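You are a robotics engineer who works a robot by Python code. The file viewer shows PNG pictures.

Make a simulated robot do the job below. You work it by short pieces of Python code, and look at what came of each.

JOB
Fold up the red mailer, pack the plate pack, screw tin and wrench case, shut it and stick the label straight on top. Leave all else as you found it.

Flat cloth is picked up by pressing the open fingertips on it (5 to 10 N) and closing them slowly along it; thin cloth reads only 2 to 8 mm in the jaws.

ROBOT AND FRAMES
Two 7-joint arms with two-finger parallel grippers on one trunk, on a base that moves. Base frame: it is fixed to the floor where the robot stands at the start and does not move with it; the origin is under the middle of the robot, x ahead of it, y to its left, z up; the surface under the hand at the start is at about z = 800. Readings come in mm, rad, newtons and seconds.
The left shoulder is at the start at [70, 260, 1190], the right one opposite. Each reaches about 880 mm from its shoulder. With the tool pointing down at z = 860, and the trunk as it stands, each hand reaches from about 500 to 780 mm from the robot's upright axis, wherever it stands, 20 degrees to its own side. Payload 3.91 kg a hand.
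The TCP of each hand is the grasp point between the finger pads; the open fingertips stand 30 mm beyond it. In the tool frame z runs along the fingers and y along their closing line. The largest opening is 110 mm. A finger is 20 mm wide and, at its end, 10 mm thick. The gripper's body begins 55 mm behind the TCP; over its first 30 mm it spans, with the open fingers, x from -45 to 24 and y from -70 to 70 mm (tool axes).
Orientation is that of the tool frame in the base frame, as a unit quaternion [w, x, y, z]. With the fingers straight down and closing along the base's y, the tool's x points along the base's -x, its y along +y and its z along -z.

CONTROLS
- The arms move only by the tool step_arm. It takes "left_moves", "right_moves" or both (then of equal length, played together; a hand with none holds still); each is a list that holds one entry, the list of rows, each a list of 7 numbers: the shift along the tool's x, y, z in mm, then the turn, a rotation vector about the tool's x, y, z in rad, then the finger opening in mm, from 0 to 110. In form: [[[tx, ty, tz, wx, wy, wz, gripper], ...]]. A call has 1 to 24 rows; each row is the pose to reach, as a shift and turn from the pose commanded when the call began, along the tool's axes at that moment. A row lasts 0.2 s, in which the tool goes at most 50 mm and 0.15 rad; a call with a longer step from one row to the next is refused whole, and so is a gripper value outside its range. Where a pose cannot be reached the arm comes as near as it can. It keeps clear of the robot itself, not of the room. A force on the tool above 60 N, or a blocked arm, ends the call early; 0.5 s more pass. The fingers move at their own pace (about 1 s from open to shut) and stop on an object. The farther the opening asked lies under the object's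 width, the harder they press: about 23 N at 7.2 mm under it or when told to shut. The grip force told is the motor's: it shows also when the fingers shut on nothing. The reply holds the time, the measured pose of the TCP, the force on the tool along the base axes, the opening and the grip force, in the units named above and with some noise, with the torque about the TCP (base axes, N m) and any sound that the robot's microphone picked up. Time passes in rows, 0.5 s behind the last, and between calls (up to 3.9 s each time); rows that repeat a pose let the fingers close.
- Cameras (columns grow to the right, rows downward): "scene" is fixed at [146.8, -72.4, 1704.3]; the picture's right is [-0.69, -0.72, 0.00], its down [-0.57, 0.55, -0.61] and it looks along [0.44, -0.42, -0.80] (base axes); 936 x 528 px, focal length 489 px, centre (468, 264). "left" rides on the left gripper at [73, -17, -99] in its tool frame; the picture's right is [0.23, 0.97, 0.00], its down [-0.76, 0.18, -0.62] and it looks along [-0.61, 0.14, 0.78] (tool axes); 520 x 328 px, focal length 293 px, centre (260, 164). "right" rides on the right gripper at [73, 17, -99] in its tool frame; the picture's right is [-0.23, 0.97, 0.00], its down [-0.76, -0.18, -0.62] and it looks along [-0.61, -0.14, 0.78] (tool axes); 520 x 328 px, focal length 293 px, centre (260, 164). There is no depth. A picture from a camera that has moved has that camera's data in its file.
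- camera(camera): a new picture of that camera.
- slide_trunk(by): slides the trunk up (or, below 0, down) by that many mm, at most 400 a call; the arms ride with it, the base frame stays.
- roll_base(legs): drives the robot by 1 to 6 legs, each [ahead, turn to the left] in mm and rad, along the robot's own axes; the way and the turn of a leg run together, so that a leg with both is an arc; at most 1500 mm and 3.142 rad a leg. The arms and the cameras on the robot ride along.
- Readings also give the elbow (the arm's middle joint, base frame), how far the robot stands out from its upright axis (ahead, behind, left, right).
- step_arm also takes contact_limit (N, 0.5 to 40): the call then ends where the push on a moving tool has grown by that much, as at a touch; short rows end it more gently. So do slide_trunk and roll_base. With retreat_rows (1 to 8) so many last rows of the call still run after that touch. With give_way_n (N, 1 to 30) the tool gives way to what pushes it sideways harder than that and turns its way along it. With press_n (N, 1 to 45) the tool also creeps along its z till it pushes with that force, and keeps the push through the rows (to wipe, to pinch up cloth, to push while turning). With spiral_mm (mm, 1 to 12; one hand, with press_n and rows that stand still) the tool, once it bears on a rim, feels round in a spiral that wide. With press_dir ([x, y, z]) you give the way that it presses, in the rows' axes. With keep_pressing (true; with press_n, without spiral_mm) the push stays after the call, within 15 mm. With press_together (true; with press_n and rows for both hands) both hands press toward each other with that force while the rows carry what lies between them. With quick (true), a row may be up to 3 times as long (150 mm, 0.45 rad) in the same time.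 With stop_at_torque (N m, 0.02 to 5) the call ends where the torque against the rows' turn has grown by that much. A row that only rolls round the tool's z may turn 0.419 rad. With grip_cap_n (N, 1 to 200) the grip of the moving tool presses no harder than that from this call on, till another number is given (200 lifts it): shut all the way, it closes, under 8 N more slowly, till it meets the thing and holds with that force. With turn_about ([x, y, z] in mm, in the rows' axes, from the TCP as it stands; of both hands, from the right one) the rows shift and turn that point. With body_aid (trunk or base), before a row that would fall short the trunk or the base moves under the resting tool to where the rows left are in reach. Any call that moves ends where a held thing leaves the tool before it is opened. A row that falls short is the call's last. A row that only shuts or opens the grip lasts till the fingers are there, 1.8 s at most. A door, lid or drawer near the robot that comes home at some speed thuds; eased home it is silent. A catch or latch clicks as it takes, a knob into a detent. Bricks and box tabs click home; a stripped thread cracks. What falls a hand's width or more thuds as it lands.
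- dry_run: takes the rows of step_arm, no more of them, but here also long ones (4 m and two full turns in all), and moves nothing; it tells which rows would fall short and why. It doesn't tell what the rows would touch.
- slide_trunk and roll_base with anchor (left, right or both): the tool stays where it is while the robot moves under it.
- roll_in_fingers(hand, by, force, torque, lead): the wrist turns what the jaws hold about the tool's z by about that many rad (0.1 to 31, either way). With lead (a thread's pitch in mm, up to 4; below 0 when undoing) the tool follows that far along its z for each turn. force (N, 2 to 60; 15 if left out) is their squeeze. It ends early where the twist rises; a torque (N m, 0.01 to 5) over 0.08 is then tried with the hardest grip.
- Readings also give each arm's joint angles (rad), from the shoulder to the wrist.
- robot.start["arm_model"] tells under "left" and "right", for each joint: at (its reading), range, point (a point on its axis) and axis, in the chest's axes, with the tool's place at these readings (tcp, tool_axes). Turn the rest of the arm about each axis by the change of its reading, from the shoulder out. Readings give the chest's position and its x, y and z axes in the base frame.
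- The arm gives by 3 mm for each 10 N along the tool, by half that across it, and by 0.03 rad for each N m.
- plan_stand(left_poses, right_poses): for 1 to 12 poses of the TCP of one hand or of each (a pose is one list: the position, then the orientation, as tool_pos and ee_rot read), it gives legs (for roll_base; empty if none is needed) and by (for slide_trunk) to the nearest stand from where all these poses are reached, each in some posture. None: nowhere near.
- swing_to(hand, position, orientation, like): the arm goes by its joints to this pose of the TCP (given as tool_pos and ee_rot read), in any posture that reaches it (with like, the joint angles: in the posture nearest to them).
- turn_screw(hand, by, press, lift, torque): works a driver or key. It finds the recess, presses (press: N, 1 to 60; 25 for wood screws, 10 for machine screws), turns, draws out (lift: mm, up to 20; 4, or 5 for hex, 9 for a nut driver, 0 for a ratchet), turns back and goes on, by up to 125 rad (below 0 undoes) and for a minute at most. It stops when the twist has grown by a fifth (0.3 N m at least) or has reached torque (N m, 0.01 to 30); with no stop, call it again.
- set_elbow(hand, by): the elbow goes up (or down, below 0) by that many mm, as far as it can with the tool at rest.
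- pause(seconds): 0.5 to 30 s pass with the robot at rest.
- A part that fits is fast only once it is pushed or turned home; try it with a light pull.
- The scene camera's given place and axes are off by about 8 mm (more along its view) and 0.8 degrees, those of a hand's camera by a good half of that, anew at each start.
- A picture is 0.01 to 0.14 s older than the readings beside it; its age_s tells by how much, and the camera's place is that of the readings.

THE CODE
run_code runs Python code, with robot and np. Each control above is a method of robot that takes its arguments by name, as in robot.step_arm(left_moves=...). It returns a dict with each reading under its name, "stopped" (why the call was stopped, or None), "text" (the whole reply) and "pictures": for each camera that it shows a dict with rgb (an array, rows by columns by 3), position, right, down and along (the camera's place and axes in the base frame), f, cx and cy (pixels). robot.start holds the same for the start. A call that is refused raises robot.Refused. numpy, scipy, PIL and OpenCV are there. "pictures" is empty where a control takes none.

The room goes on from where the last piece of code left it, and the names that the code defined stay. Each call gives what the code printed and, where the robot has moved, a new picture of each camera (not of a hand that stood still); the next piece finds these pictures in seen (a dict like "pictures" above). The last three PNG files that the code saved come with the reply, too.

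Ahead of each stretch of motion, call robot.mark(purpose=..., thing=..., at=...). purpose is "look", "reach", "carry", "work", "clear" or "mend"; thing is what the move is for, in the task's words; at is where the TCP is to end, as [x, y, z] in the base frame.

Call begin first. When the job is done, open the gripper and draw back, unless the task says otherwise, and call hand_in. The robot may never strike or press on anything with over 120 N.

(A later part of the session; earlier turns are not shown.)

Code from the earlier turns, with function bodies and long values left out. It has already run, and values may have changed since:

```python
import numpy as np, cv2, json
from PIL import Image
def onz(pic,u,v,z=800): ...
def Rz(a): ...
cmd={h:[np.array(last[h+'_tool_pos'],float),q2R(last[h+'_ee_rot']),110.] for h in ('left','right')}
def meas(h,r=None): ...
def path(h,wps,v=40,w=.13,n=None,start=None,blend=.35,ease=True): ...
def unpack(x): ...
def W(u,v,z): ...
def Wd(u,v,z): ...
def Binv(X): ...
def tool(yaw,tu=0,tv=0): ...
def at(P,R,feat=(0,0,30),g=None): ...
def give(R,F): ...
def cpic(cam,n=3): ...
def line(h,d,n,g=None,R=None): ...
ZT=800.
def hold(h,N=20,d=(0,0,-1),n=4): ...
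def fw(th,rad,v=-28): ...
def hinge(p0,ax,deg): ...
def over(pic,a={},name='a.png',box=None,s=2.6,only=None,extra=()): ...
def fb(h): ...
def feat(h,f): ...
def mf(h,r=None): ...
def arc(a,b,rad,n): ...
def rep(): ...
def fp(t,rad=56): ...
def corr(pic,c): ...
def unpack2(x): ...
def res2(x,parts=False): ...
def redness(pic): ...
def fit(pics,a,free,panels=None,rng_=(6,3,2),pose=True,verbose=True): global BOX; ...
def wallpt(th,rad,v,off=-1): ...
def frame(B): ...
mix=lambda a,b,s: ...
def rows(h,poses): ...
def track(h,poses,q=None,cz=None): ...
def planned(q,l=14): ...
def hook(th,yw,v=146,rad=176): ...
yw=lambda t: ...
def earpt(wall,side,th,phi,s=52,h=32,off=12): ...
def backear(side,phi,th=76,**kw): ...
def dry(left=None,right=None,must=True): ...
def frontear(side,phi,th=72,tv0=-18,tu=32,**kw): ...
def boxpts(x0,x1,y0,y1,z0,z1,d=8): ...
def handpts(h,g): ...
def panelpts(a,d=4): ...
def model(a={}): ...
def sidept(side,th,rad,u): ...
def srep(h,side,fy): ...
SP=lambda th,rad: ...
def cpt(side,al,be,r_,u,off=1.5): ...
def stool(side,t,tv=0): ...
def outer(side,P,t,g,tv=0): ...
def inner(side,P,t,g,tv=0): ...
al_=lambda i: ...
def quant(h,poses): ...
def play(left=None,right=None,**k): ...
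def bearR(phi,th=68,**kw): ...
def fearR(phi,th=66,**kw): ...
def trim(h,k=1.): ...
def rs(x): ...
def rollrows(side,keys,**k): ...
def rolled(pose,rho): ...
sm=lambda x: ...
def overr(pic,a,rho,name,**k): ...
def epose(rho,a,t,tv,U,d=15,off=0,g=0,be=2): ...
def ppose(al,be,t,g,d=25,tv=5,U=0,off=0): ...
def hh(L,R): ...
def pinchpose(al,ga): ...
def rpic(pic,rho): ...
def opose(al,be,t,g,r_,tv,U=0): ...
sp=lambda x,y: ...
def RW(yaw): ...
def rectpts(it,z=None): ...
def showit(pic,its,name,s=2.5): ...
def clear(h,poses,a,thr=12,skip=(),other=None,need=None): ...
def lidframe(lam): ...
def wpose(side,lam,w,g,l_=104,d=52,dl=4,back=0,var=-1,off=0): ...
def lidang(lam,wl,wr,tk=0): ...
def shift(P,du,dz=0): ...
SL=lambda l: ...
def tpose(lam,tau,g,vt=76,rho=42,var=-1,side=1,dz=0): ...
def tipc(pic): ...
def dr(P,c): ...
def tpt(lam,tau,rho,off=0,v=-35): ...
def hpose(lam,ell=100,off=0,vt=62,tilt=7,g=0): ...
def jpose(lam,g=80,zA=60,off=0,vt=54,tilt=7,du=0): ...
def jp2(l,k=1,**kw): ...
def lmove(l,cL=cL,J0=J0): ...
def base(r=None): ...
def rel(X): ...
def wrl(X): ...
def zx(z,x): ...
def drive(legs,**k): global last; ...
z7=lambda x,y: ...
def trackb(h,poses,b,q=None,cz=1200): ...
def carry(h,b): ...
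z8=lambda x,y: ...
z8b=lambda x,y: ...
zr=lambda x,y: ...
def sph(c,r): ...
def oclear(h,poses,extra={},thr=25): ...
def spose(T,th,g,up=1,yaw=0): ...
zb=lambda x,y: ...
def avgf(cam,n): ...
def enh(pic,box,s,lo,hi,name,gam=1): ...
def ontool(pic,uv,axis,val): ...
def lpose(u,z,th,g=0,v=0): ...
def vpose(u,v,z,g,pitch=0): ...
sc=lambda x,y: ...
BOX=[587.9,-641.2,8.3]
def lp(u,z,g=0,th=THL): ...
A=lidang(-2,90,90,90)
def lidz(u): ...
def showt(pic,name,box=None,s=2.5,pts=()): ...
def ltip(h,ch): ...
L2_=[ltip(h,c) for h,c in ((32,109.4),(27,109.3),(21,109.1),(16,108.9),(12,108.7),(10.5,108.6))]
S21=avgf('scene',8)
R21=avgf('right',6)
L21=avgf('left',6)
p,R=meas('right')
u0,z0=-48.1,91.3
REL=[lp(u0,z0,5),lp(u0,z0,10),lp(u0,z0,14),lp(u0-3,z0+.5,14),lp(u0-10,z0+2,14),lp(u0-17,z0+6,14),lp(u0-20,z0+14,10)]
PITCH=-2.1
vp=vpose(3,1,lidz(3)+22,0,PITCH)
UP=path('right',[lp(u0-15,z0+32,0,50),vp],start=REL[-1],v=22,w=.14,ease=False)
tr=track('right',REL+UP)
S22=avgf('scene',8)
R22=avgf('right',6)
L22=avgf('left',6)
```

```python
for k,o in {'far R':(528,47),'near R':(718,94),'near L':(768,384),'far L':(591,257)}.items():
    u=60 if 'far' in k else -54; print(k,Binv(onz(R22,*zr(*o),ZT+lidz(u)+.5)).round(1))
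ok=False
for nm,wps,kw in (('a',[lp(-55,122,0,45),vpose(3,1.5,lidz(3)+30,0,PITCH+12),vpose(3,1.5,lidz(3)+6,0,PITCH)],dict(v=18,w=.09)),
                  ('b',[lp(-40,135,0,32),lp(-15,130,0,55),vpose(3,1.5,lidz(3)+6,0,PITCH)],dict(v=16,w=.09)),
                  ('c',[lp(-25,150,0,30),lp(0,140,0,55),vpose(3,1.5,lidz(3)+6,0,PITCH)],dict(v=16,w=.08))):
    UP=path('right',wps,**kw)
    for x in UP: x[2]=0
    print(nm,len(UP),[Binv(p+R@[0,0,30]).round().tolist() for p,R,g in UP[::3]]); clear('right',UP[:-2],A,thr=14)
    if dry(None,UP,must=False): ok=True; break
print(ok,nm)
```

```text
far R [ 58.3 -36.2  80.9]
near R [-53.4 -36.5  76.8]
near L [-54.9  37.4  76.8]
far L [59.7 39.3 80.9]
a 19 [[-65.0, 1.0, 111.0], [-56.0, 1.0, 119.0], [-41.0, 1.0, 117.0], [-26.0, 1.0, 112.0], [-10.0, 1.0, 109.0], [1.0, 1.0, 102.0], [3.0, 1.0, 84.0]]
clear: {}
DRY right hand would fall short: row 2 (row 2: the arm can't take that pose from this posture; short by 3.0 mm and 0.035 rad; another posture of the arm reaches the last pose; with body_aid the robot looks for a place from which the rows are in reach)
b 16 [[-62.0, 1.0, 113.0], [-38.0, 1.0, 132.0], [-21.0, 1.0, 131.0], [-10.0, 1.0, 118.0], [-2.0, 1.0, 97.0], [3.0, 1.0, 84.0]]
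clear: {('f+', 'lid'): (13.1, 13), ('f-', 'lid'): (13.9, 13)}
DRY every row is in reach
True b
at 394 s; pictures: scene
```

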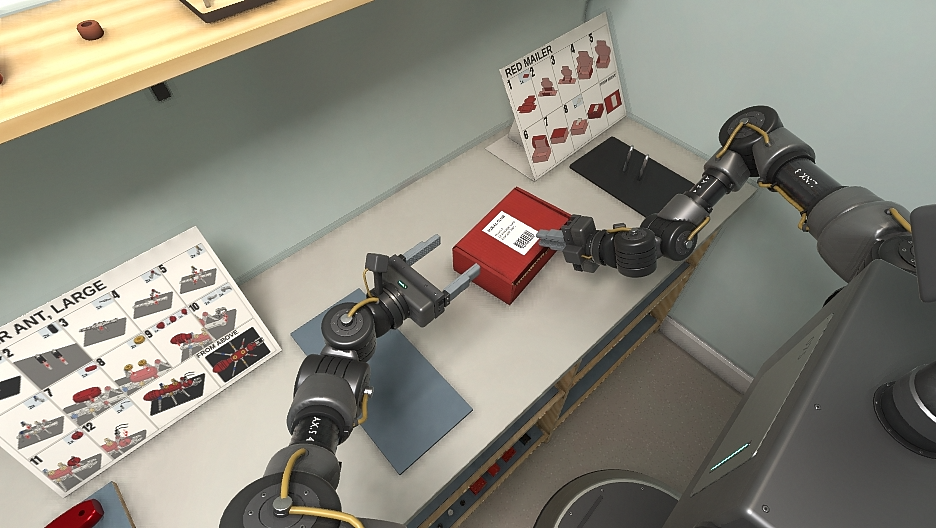

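```python
robot.mark(purpose='reach',thing='label: rub it down',at=list(map(float,UP[-1][0])))
r=play(None,UP)
p,R=meas('right'); print('tip',Binv(p+R@[0,0,30]).round(1),(Rz(-BOX[2])@R[:,2]).round(3))
assert not r['stopped']
robot.mark(purpose='work',thing='label: rub it down',at=list(map(float,vpose(3,1.5,lidz(3),0,PITCH)[0])))
r=play(None,line('right',[0,0,0],4),press_n=8,keep_pressing=True)
p,R=meas('right'); print('tip',Binv(p+R@[0,0,30]).round(1),(Rz(-BOX[2])@R[:,2]).round(3),lidz(3))
S23=avgf('scene',4); R23=avgf('right',4)
showt(S23,'a.png',(440,170,610,320),6); showt(R23,'b.png')
```

```text
t 397.7 stopped: None
  left [ 506.9 -366.  1088.7] err [ 2.  -1.9 -1.3] 0.009 F [0.6, -0.3, -0.3] T [0.0, 0.0, -0.04] gap 79.9 0.2 q [ 1.67  0.6  -2.16  1.55  0.53  0.63 -1.49]
  right [ 590.8 -636.3  913.5] err [ 1.2  3.1 -0.8] 0.003 F [0.4, -0.7, 0.4] T [0.02, -0.03, -0.01] gap 0.0 17.2 q [ 1.7   0.25 -2.    1.03 -1.25  0.28  0.72]
   right joints allow a turn about the tool's z of : [2.443, -4.014]
tip [ 4.7  4.5 83.5] [ 0.038  0.002 -0.999]
t 398.6 stopped: None
  left [ 505.5 -365.9 1089.4] err [ 0.6 -1.8 -0.6] 0.008 F [0.8, 0.5, -0.2] T [-0.02, -0.02, -0.01] gap 79.9 0.0 q [ 1.67  0.6  -2.16  1.55  0.53  0.63 -1.49]
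  right [ 590.9 -636.7  908.7] err [-0.1 -0.   2.8] 0.0 F [0.0, -0.2, 9.3] T [-0.01, 0.04, -0.02] gap 0.0 17.9 q [ 1.69  0.25 -2.    1.03 -1.24  0.28  0.71]
   left_mean force : [0.17, -0.01, 0.13]
   right_mean force : [0.14, -0.43, 4.13]
   right_still pressing with : 8
   right joints allow a turn about the tool's z of : [2.443, -4.014]
tip [ 4.9  4.  78.7] [ 0.044 -0.002 -0.999] 78.34353667321795
at 399 s; pictures: scene, right, a.png, b.png
```

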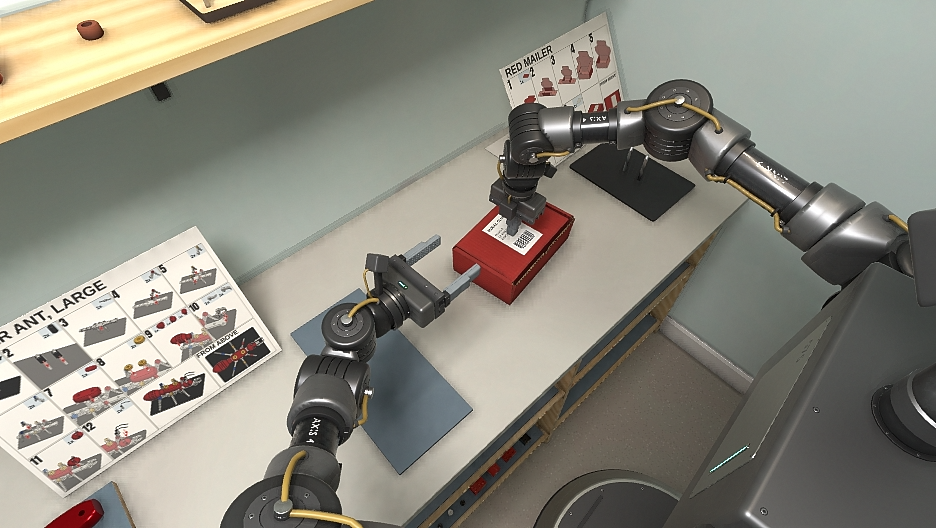

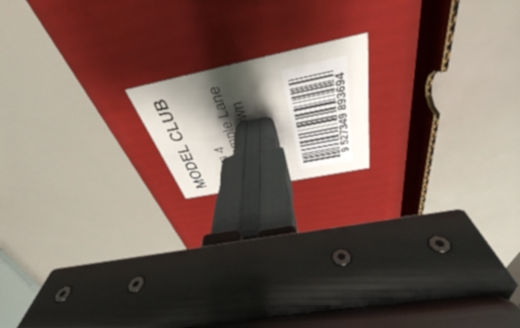

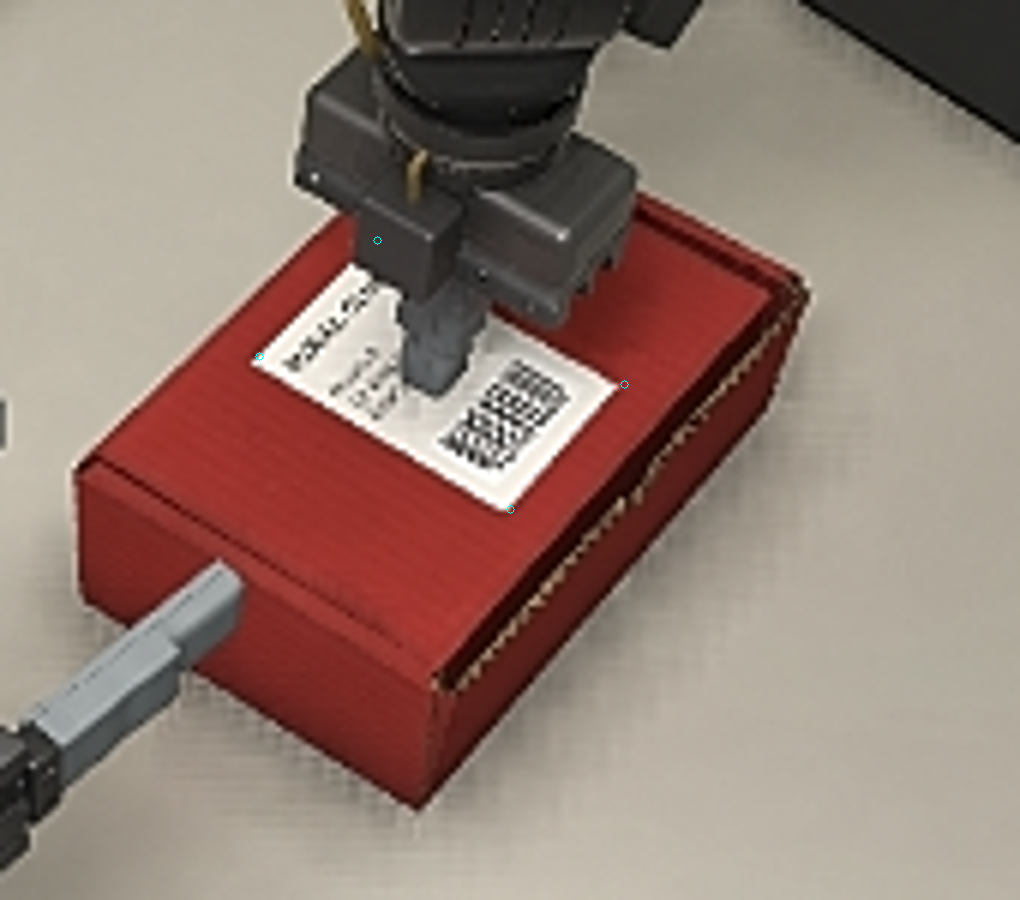

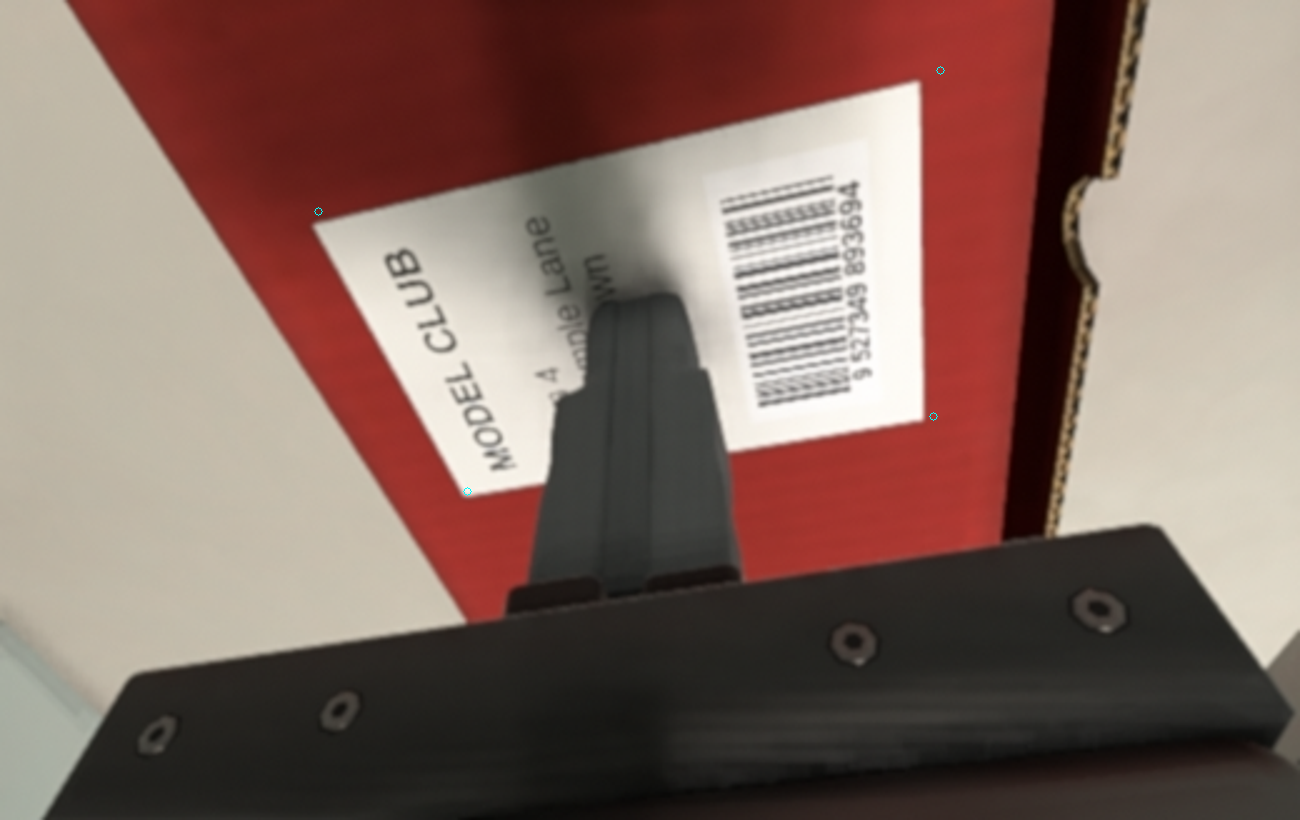

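```python
c=list(cmd['right'])
SP=[[c[0],c[1],g] for g in (8,20,34,48,62,76,88,88)]
r=play(None,SP,press_n=8,keep_pressing=True)
p,R=meas('right'); print('tip',Binv(p+R@[0,0,30]).round(1),(Rz(-BOX[2])@R[:,2]).round(3))
S24=avgf('scene',4); R24=avgf('right',4)
showt(S24,'a.png',(440,170,610,320),6); showt(R24,'b.png')
```

```text
t 402.2 stopped: None
  left [ 506.1 -365.8 1089.5] err [ 1.2 -1.7 -0.5] 0.008 F [-0.5, -0.5, 0.3] T [-0.03, 0.03, 0.02] gap 79.9 0.0 q [ 1.67  0.6  -2.16  1.55  0.53  0.63 -1.49]
  right [ 591.3 -636.9  912. ] err [0.5 0.1 2.6] 0.0 F [3.8, 0.9, 8.9] T [-0.06, 0.27, 0.04] gap 87.4 0.0 q [ 1.69  0.25 -2.    1.01 -1.25  0.29  0.71]
   left_mean force : [0.06, -0.07, 0.0]
   right_mean force : [2.23, 0.41, 8.45]
   right_still pressing with : 8
   right joints allow a turn about the tool's z of : [2.443, -4.014]
tip [ 5.   3.8 82. ] [ 0.034  0.    -0.999]
at 402 s; pictures: scene, right, a.png, b.png
```

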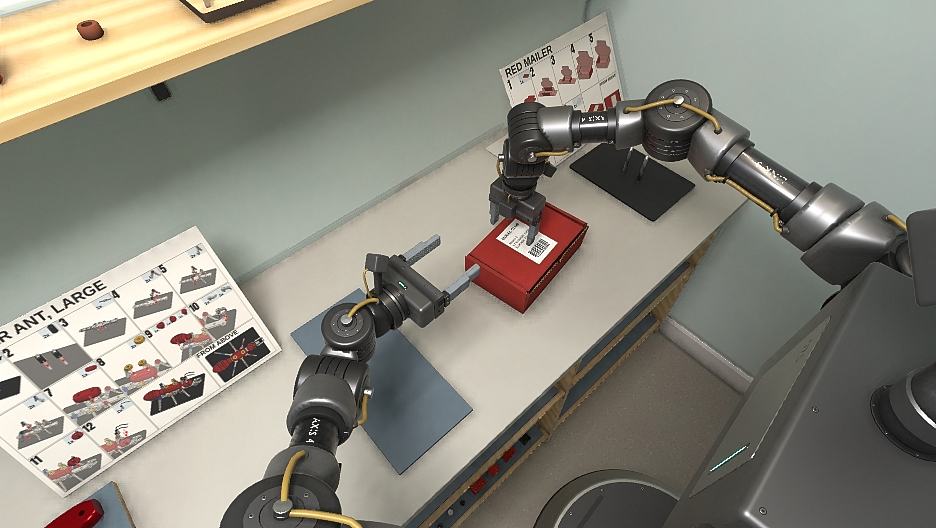

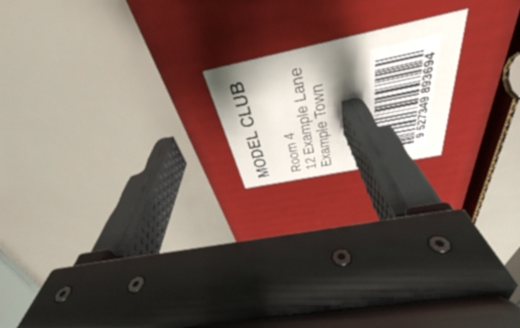

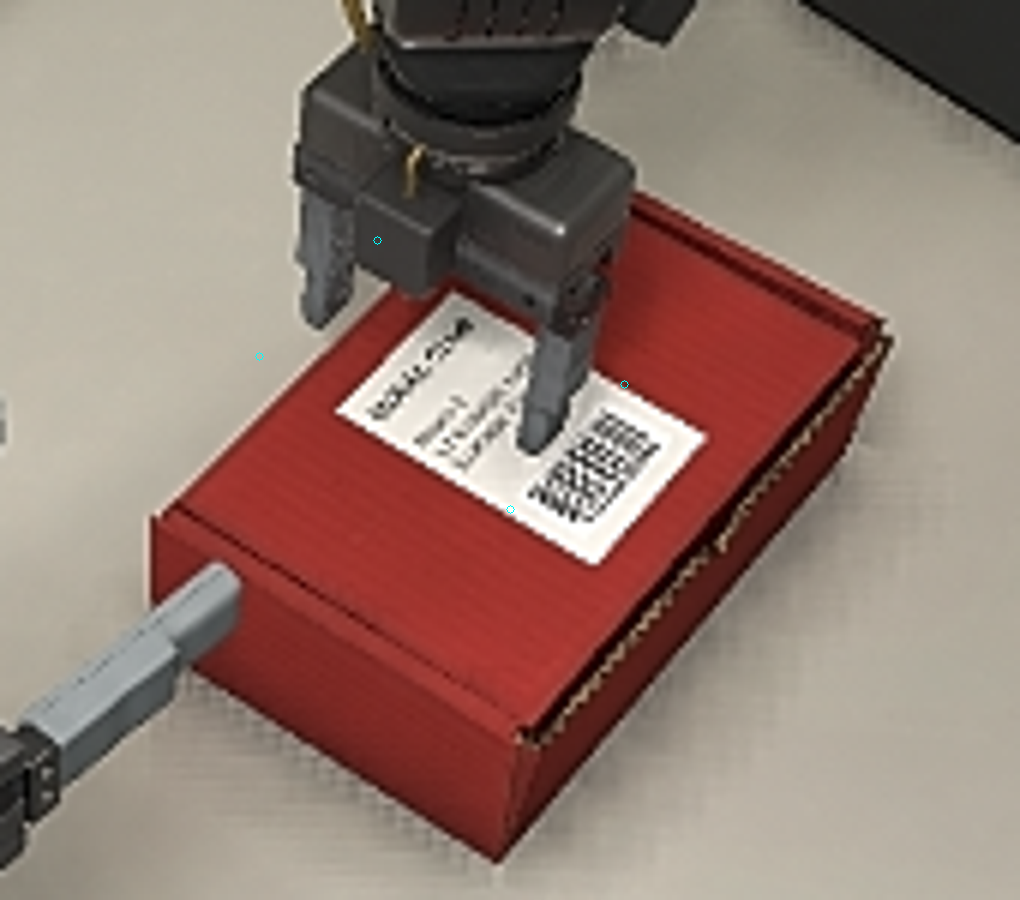

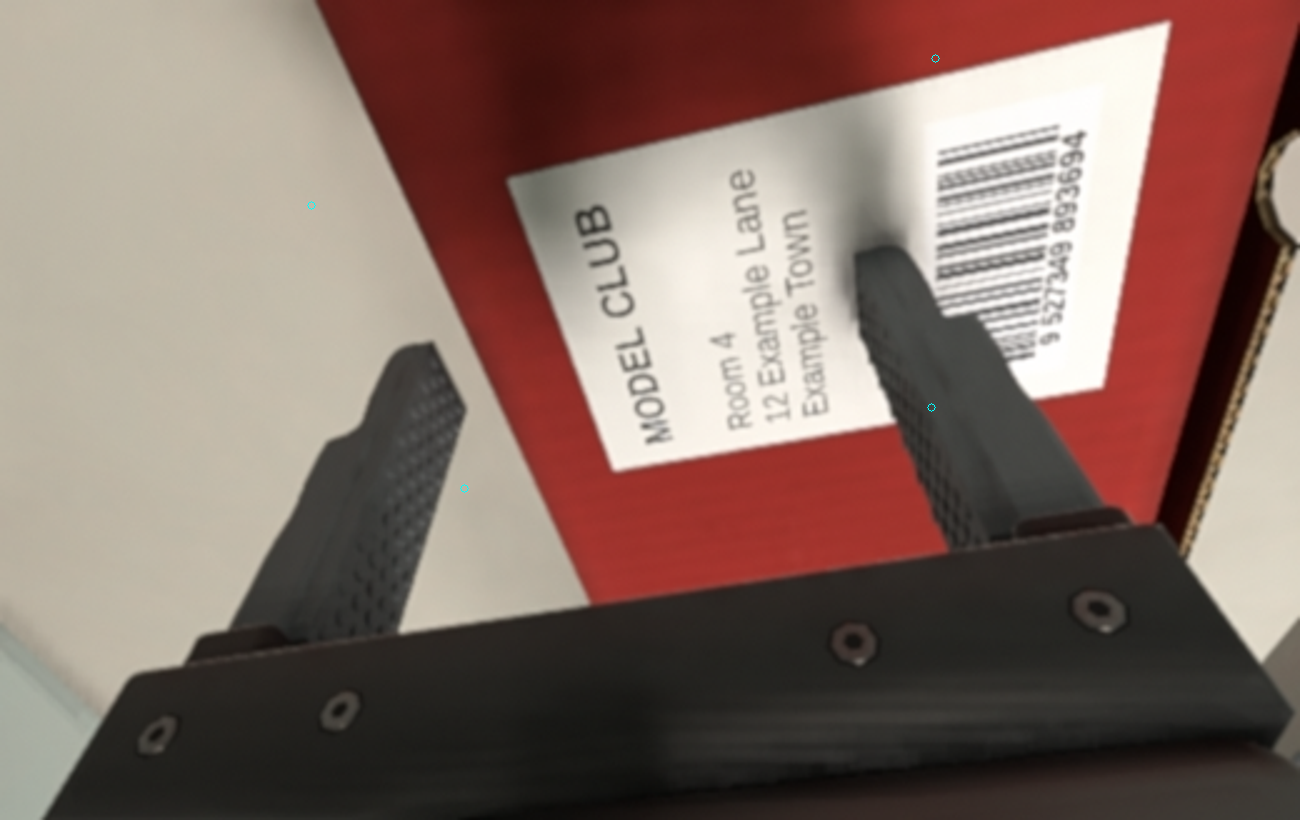

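```python
L24=avgf('left',4)
BOX=list(W(-38,0,0)[:2])+[8.3]
fit([S24,R24,L24],A,[],panels=('front','back','sL','sR','base'))
for k,o in {'far R':(507,179),'near R':(1171,20),'near L':(1104,387),'far L':(613,471)}.items():
    u=60 if 'far' in k else -54; print(k,Binv(onz(R24,*zr(*o),ZT+lidz(u)+.5)).round(1))
p,R=meas('right'); print('fingers',Binv(p+R@[0,47,30]).round(1),Binv(p+R@[0,-47,30]).round(1))
over(S24,A,'a.png',box=(440,170,610,320),s=6,only=('lid','front','back','sL','sR'))
```

```text
fit [ 551.2 -645.2    8.3] {'front': 85.8, 'back': 89.0, 'lid': 93.0, 'wL': 90, 'eBL': 90.0, 'eFL': 90.0, 'sL': 90.0, 'iL': 180.0, 'eBR': 90.0, 'eFR': 90.0, 'tuck': 90, 'sR': 90.0, 'iR': 180.0, 'wR': 90} n [188, 43, 92] med 0.54
far R [ 58.7 -36.5  80.9]
near R [-53.2 -37.2  76.8]
near L [-53.9  37.6  76.8]
far L [58.3 37.7 80.9]
fingers [-5.1  2.2 80.4] [88.8  2.8 83.6]
at 402 s; pictures: a.png
```

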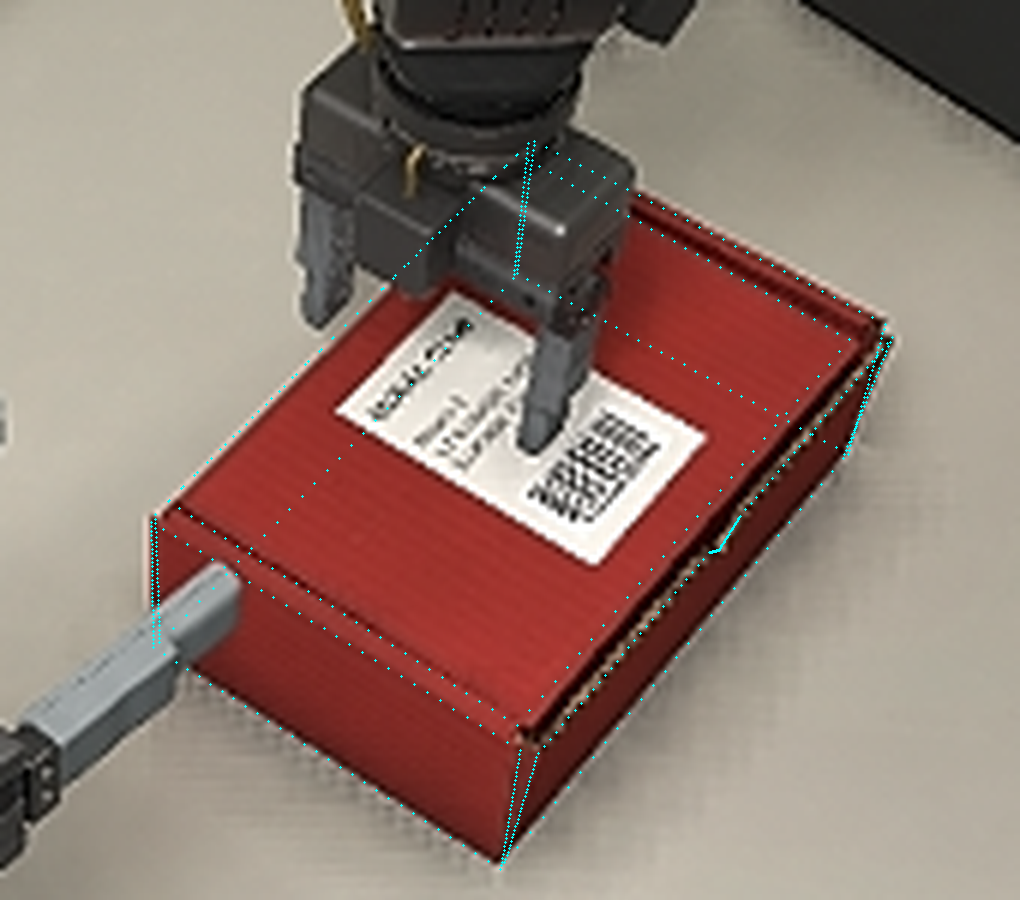

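```python
p,R=meas('right'); c=list(cmd['right'])
hv=vpose(2.5,0.5,lidz(2.5)+6,88,PITCH)
M1=[[c[0]+[0,0,4],c[1],88],[c[0]+[0,0,10],c[1],88]]
M1+=path('right',[(hv[0]+[0,0,6],hv[1],88),hv],v=14,start=M1[-1],ease=False)
dry(None,M1)
robot.mark(purpose='reach',thing='label: press its ends down',at=list(map(float,hv[0])))
r=play(None,M1)
S25=avgf('scene',6); R25=avgf('right',6); L25=avgf('left',4)
fit([S25,R25,L25],A,[],panels=('front','back','sL','sR','base'))
p,R=meas('right'); print('fingers',Binv(p+R@[0,47,30]).round(1),Binv(p+R@[0,-47,30]).round(1))
over(S25,A,'a.png',box=(440,170,610,320),s=6,only=('lid','front','back','sL','sR'))
over(R25,A,'b.png',s=2.5,only=('lid','front'))
over(L25,A,'c.png',box=(120,60,320,220),s=5,only=('lid','front'))
```

```text
DRY every row is in reach
t 404.3 stopped: None
  left [ 506.4 -366.2 1089.4] err [ 1.5 -2.1 -0.6] 0.009 F [-0.4, 0.0, 0.3] T [-0.01, 0.03, 0.0] gap 79.9 0.2 q [ 1.67  0.59 -2.16  1.55  0.53  0.63 -1.49]
  right [ 554.  -645.2  912.4] err [ 1.4 -0.7 -1.9] 0.007 F [0.3, 0.9, -0.2] T [-0.02, -0.05, -0.02] gap 88.1 0.0 q [ 1.72  0.36 -1.99  1.31 -1.23  0.19  0.87]
   right joints allow a turn about the tool's z of : [2.269, -4.189]
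fit [ 551.3 -644.8    8.4] {'front': 85.8, 'back': 89.0, 'lid': 93.0, 'wL': 90, 'eBL': 90.0, 'eFL': 90.0, 'sL': 90.0, 'iL': 180.0, 'eBR': 90.0, 'eFR': 90.0, 'tuck': 90, 'sR': 90.0, 'iR': 180.0, 'wR': 90} n [185, 14, 52] med 0.41
fingers [-43.1  -0.8  80.4] [50.9 -0.7 84.4]
at 404 s; pictures: scene, right, a.png, b.png, c.png
```

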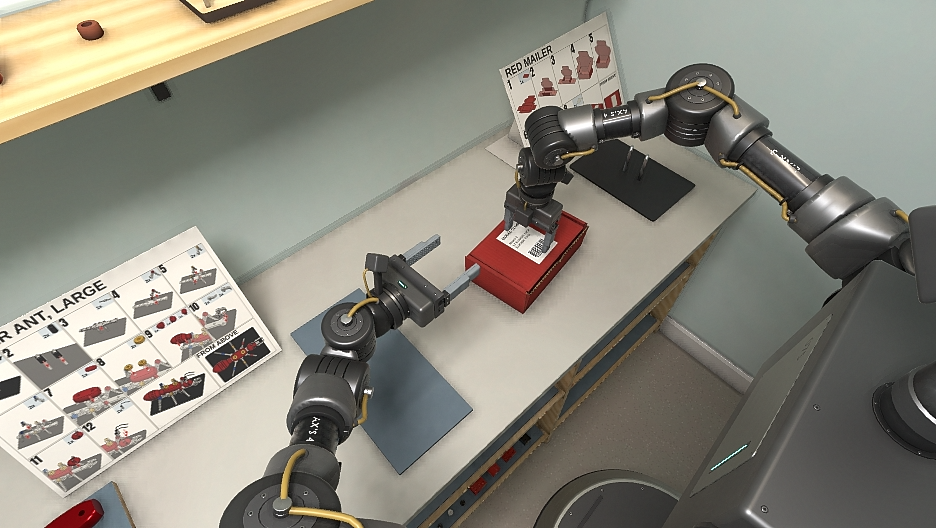

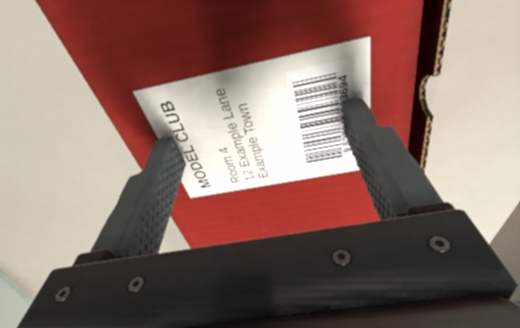

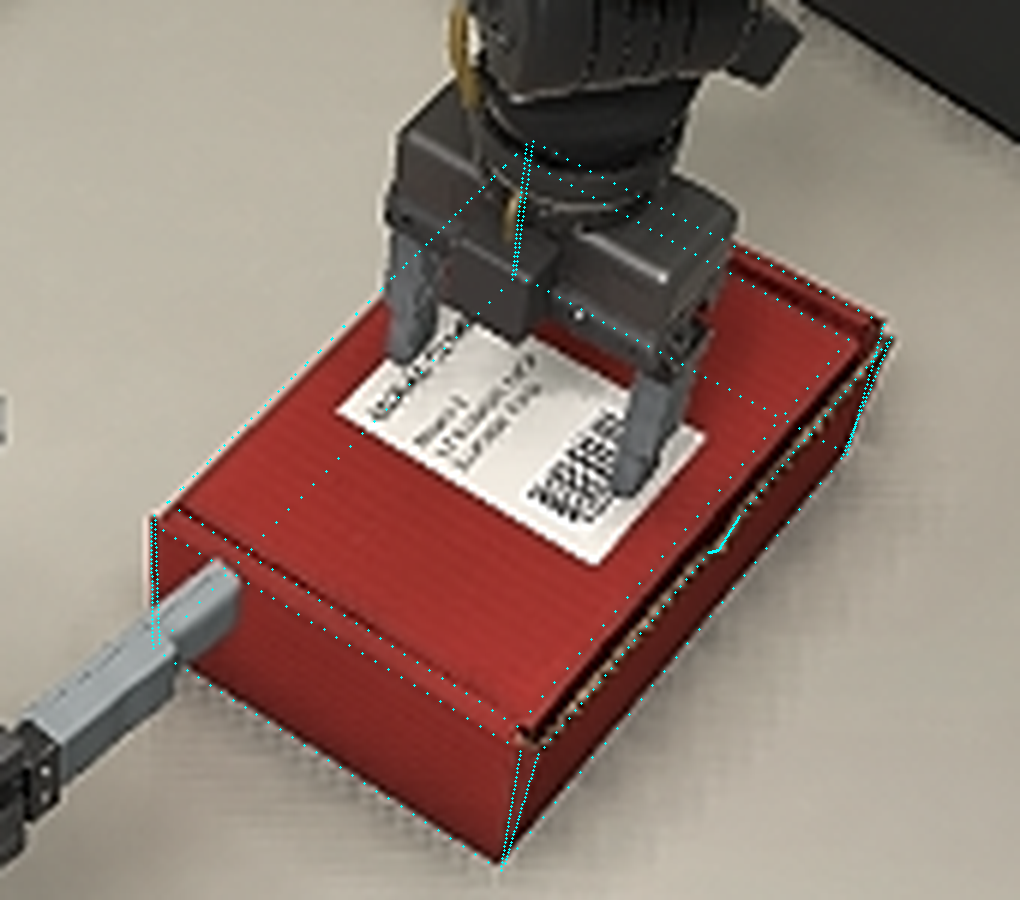

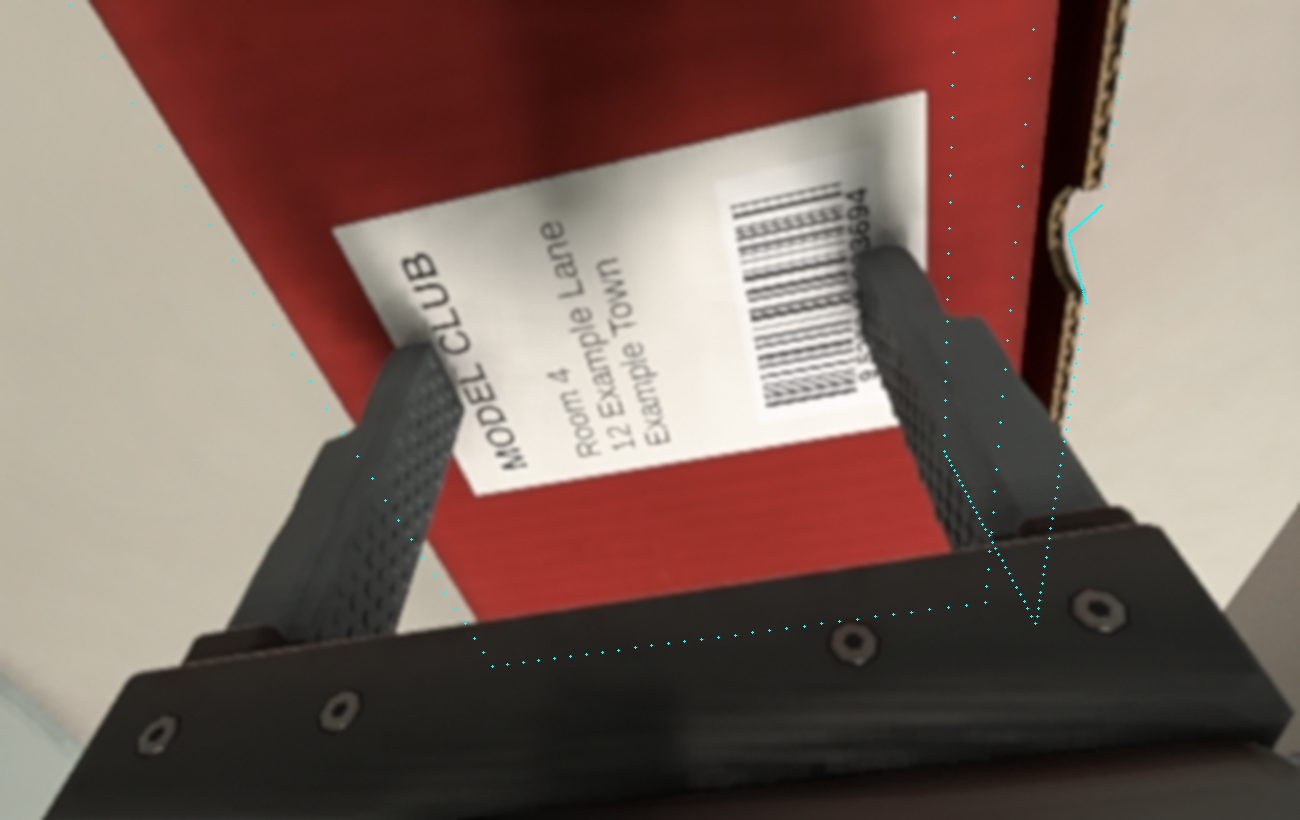

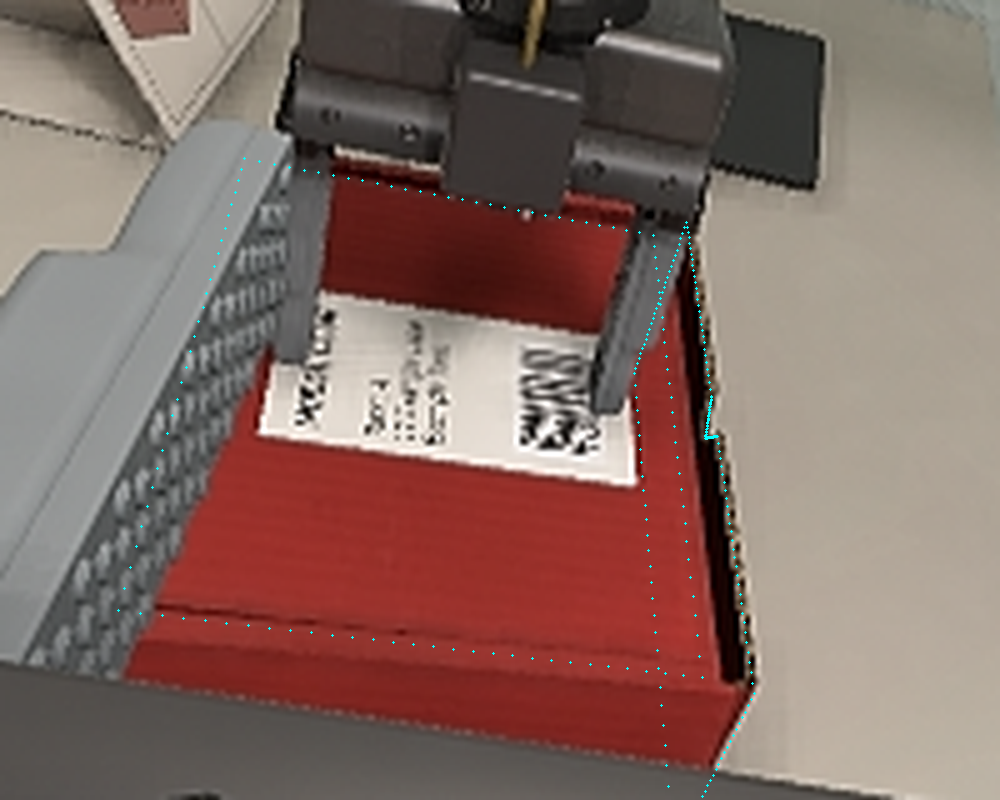

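```python
robot.mark(purpose='work',thing='label: press it down',at=list(map(float,vpose(2.5,.5,lidz(2.5),88,PITCH)[0])))
r=play(None,line('right',[0,0,0],5),press_n=12,keep_pressing=True)
p,R=meas('right'); print('fingers',Binv(p+R@[0,47,30]).round(1),Binv(p+R@[0,-47,30]).round(1))
F=np.array(r['right_force']); T=np.array(r['right_ft_torque']); Tt=T-np.cross(R@[0,0,.03],F); print('centre of pressure along tool y',(R.T@Tt)[0]/(R.T@F)[2]*1000)
```

```text
t 405.5 stopped: None
  left [ 505.3 -366.3 1089.9] err [ 0.4 -2.2 -0.1] 0.008 F [0.3, 0.9, -0.3] T [-0.01, 0.01, 0.04] gap 79.9 0.0 q [ 1.67  0.59 -2.16  1.55  0.53  0.63 -1.49]
  right [ 553.7 -645.3  909.5] err [-0.2 -0.   3.7] 0.0 F [-0.8, 0.0, 12.4] T [-0.05, 0.45, 0.03] gap 88.3 0.0 q [ 1.71  0.35 -1.99  1.28 -1.23  0.21  0.85]
   left_mean force : [-0.06, -0.24, -0.22]
   right_mean force : [-0.15, -0.1, 8.94]
   right_still pressing with : 12
   right joints allow a turn about the tool's z of : [2.269, -4.189]
fingers [-43.7  -0.8  78. ] [50.2 -0.8 81. ]
centre of pressure along tool y 35.461782667338056
at 406 s; pictures: scene
```

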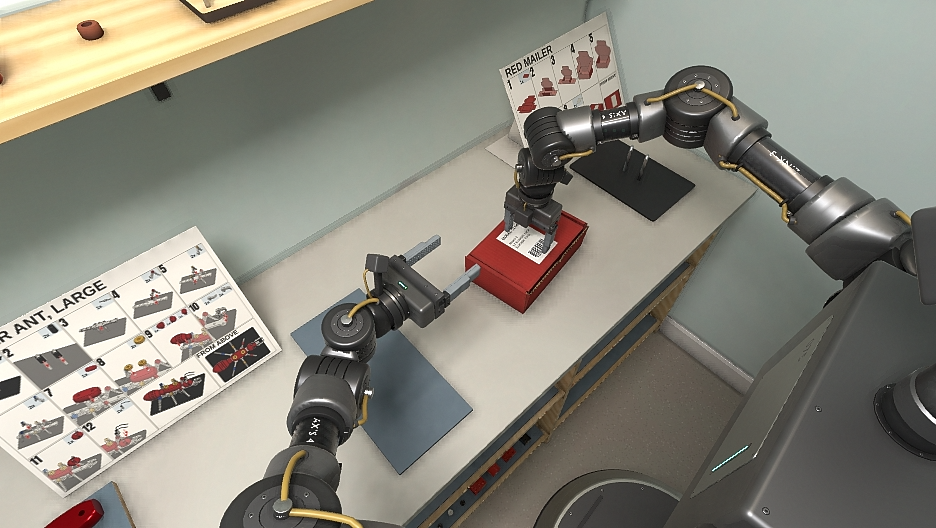

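```python
def dab(v,g,pitch,N=12):
    c=list(cmd['right']); hv=vpose(2.5,v,79.5+2.5,g,pitch)
    M=[[c[0]+[0,0,6],c[1],c[2]],[c[0]+[0,0,11],c[1],c[2]]]
    n=max(3,int(np.ceil(max(np.linalg.norm(hv[0][:2]-c[0][:2])/18,abs(g-c[2])/20))))
    M+=path('right',[(hv[0]+[0,0,5],hv[1],g)],n=n,start=M[-1],ease=False)+[hv]
    robot.mark(purpose='work',thing='label: press it down',at=list(map(float,hv[0]-[0,0,2.5])))
    r=play(None,M,quiet=True); assert not r['stopped'],r['stopped']
    r=play(None,line('right',[0,0,0],4),press_n=N,keep_pressing=True,quiet=True)
    p,R=meas('right'); F=np.array(r['right_force']); T=np.array(r['right_ft_torque']); Tt=T-np.cross(R@[0,0,.03],F)
    cop=(R.T@Tt)[0]/(R.T@F)[2]*1000
    print(r['stopped'],'F',F,'cop',round(cop,1),'fingers',Binv(p+R@[0,g/2+3,30]).round(1),Binv(p+R@[0,-g/2-3,30]).round(1)); return cop
cop=dab(-25.5,88,-1.2)
S26=avgf('scene',4); R26=avgf('right',4)
Image.fromarray(R26['rgb']).resize((1300,820),Image.BICUBIC).save('a.png')
```

```text
None F [ 0.4 -1.6 12.6] cop 22.5 fingers [-45.9 -25.   77.8] [ 48.  -24.7  80.8]
at 408 s; pictures: scene, right, a.png
```

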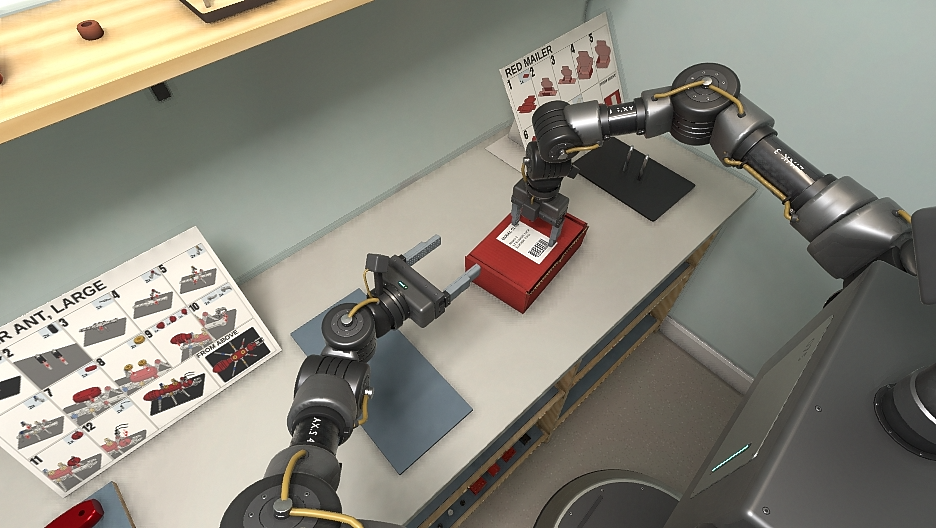

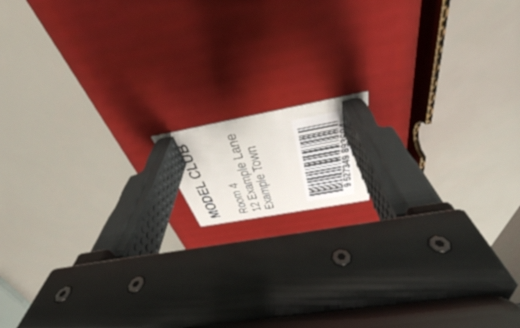

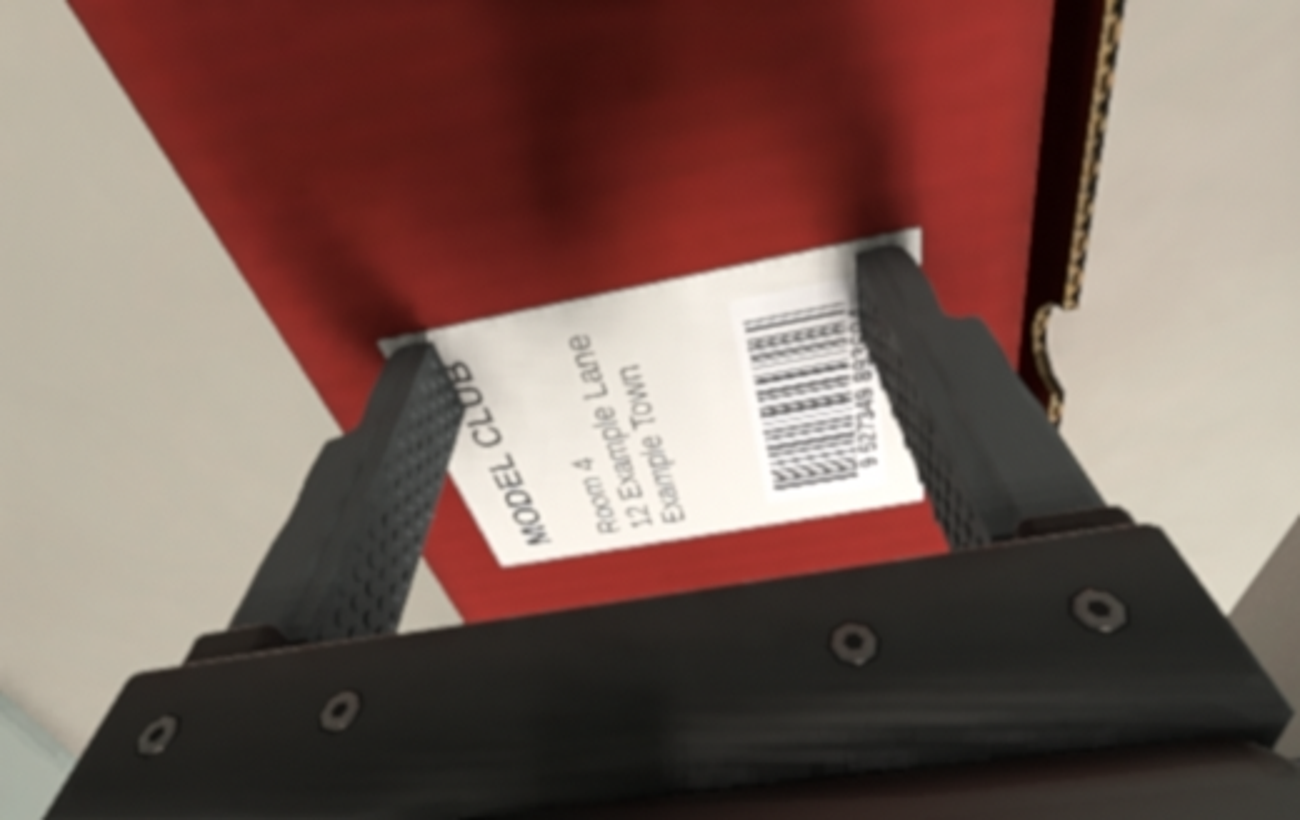

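```python
cop=dab(-25.5,28,-1.3)
def curp():
    z=Rz(-BOX[2])@cmd['right'][1][:,2]; return -np.degrees(np.arcsin(z[0]))
cop=dab(26.5,28,curp())
cop=dab(26.5,88,curp())
S27=avgf('scene',4); R27=avgf('right',4)
Image.fromarray(R27['rgb']).resize((1300,820),Image.BICUBIC).save('a.png')
```

```text
None F [ 0.2 -1.2 11.5] cop 1.9 fingers [-13.  -25.4  78.3] [ 21.  -25.6  79.3]
None F [-0.5 -1.3 11.9] cop 1.9 fingers [-14.7  26.4  79.4] [19.3 26.4 80.4]
None F [-0.3 -2.2 13.5] cop 3.2 fingers [-45.   26.2  78.5] [48.9 26.3 81.3]
at 417 s; pictures: scene, right, a.png
```

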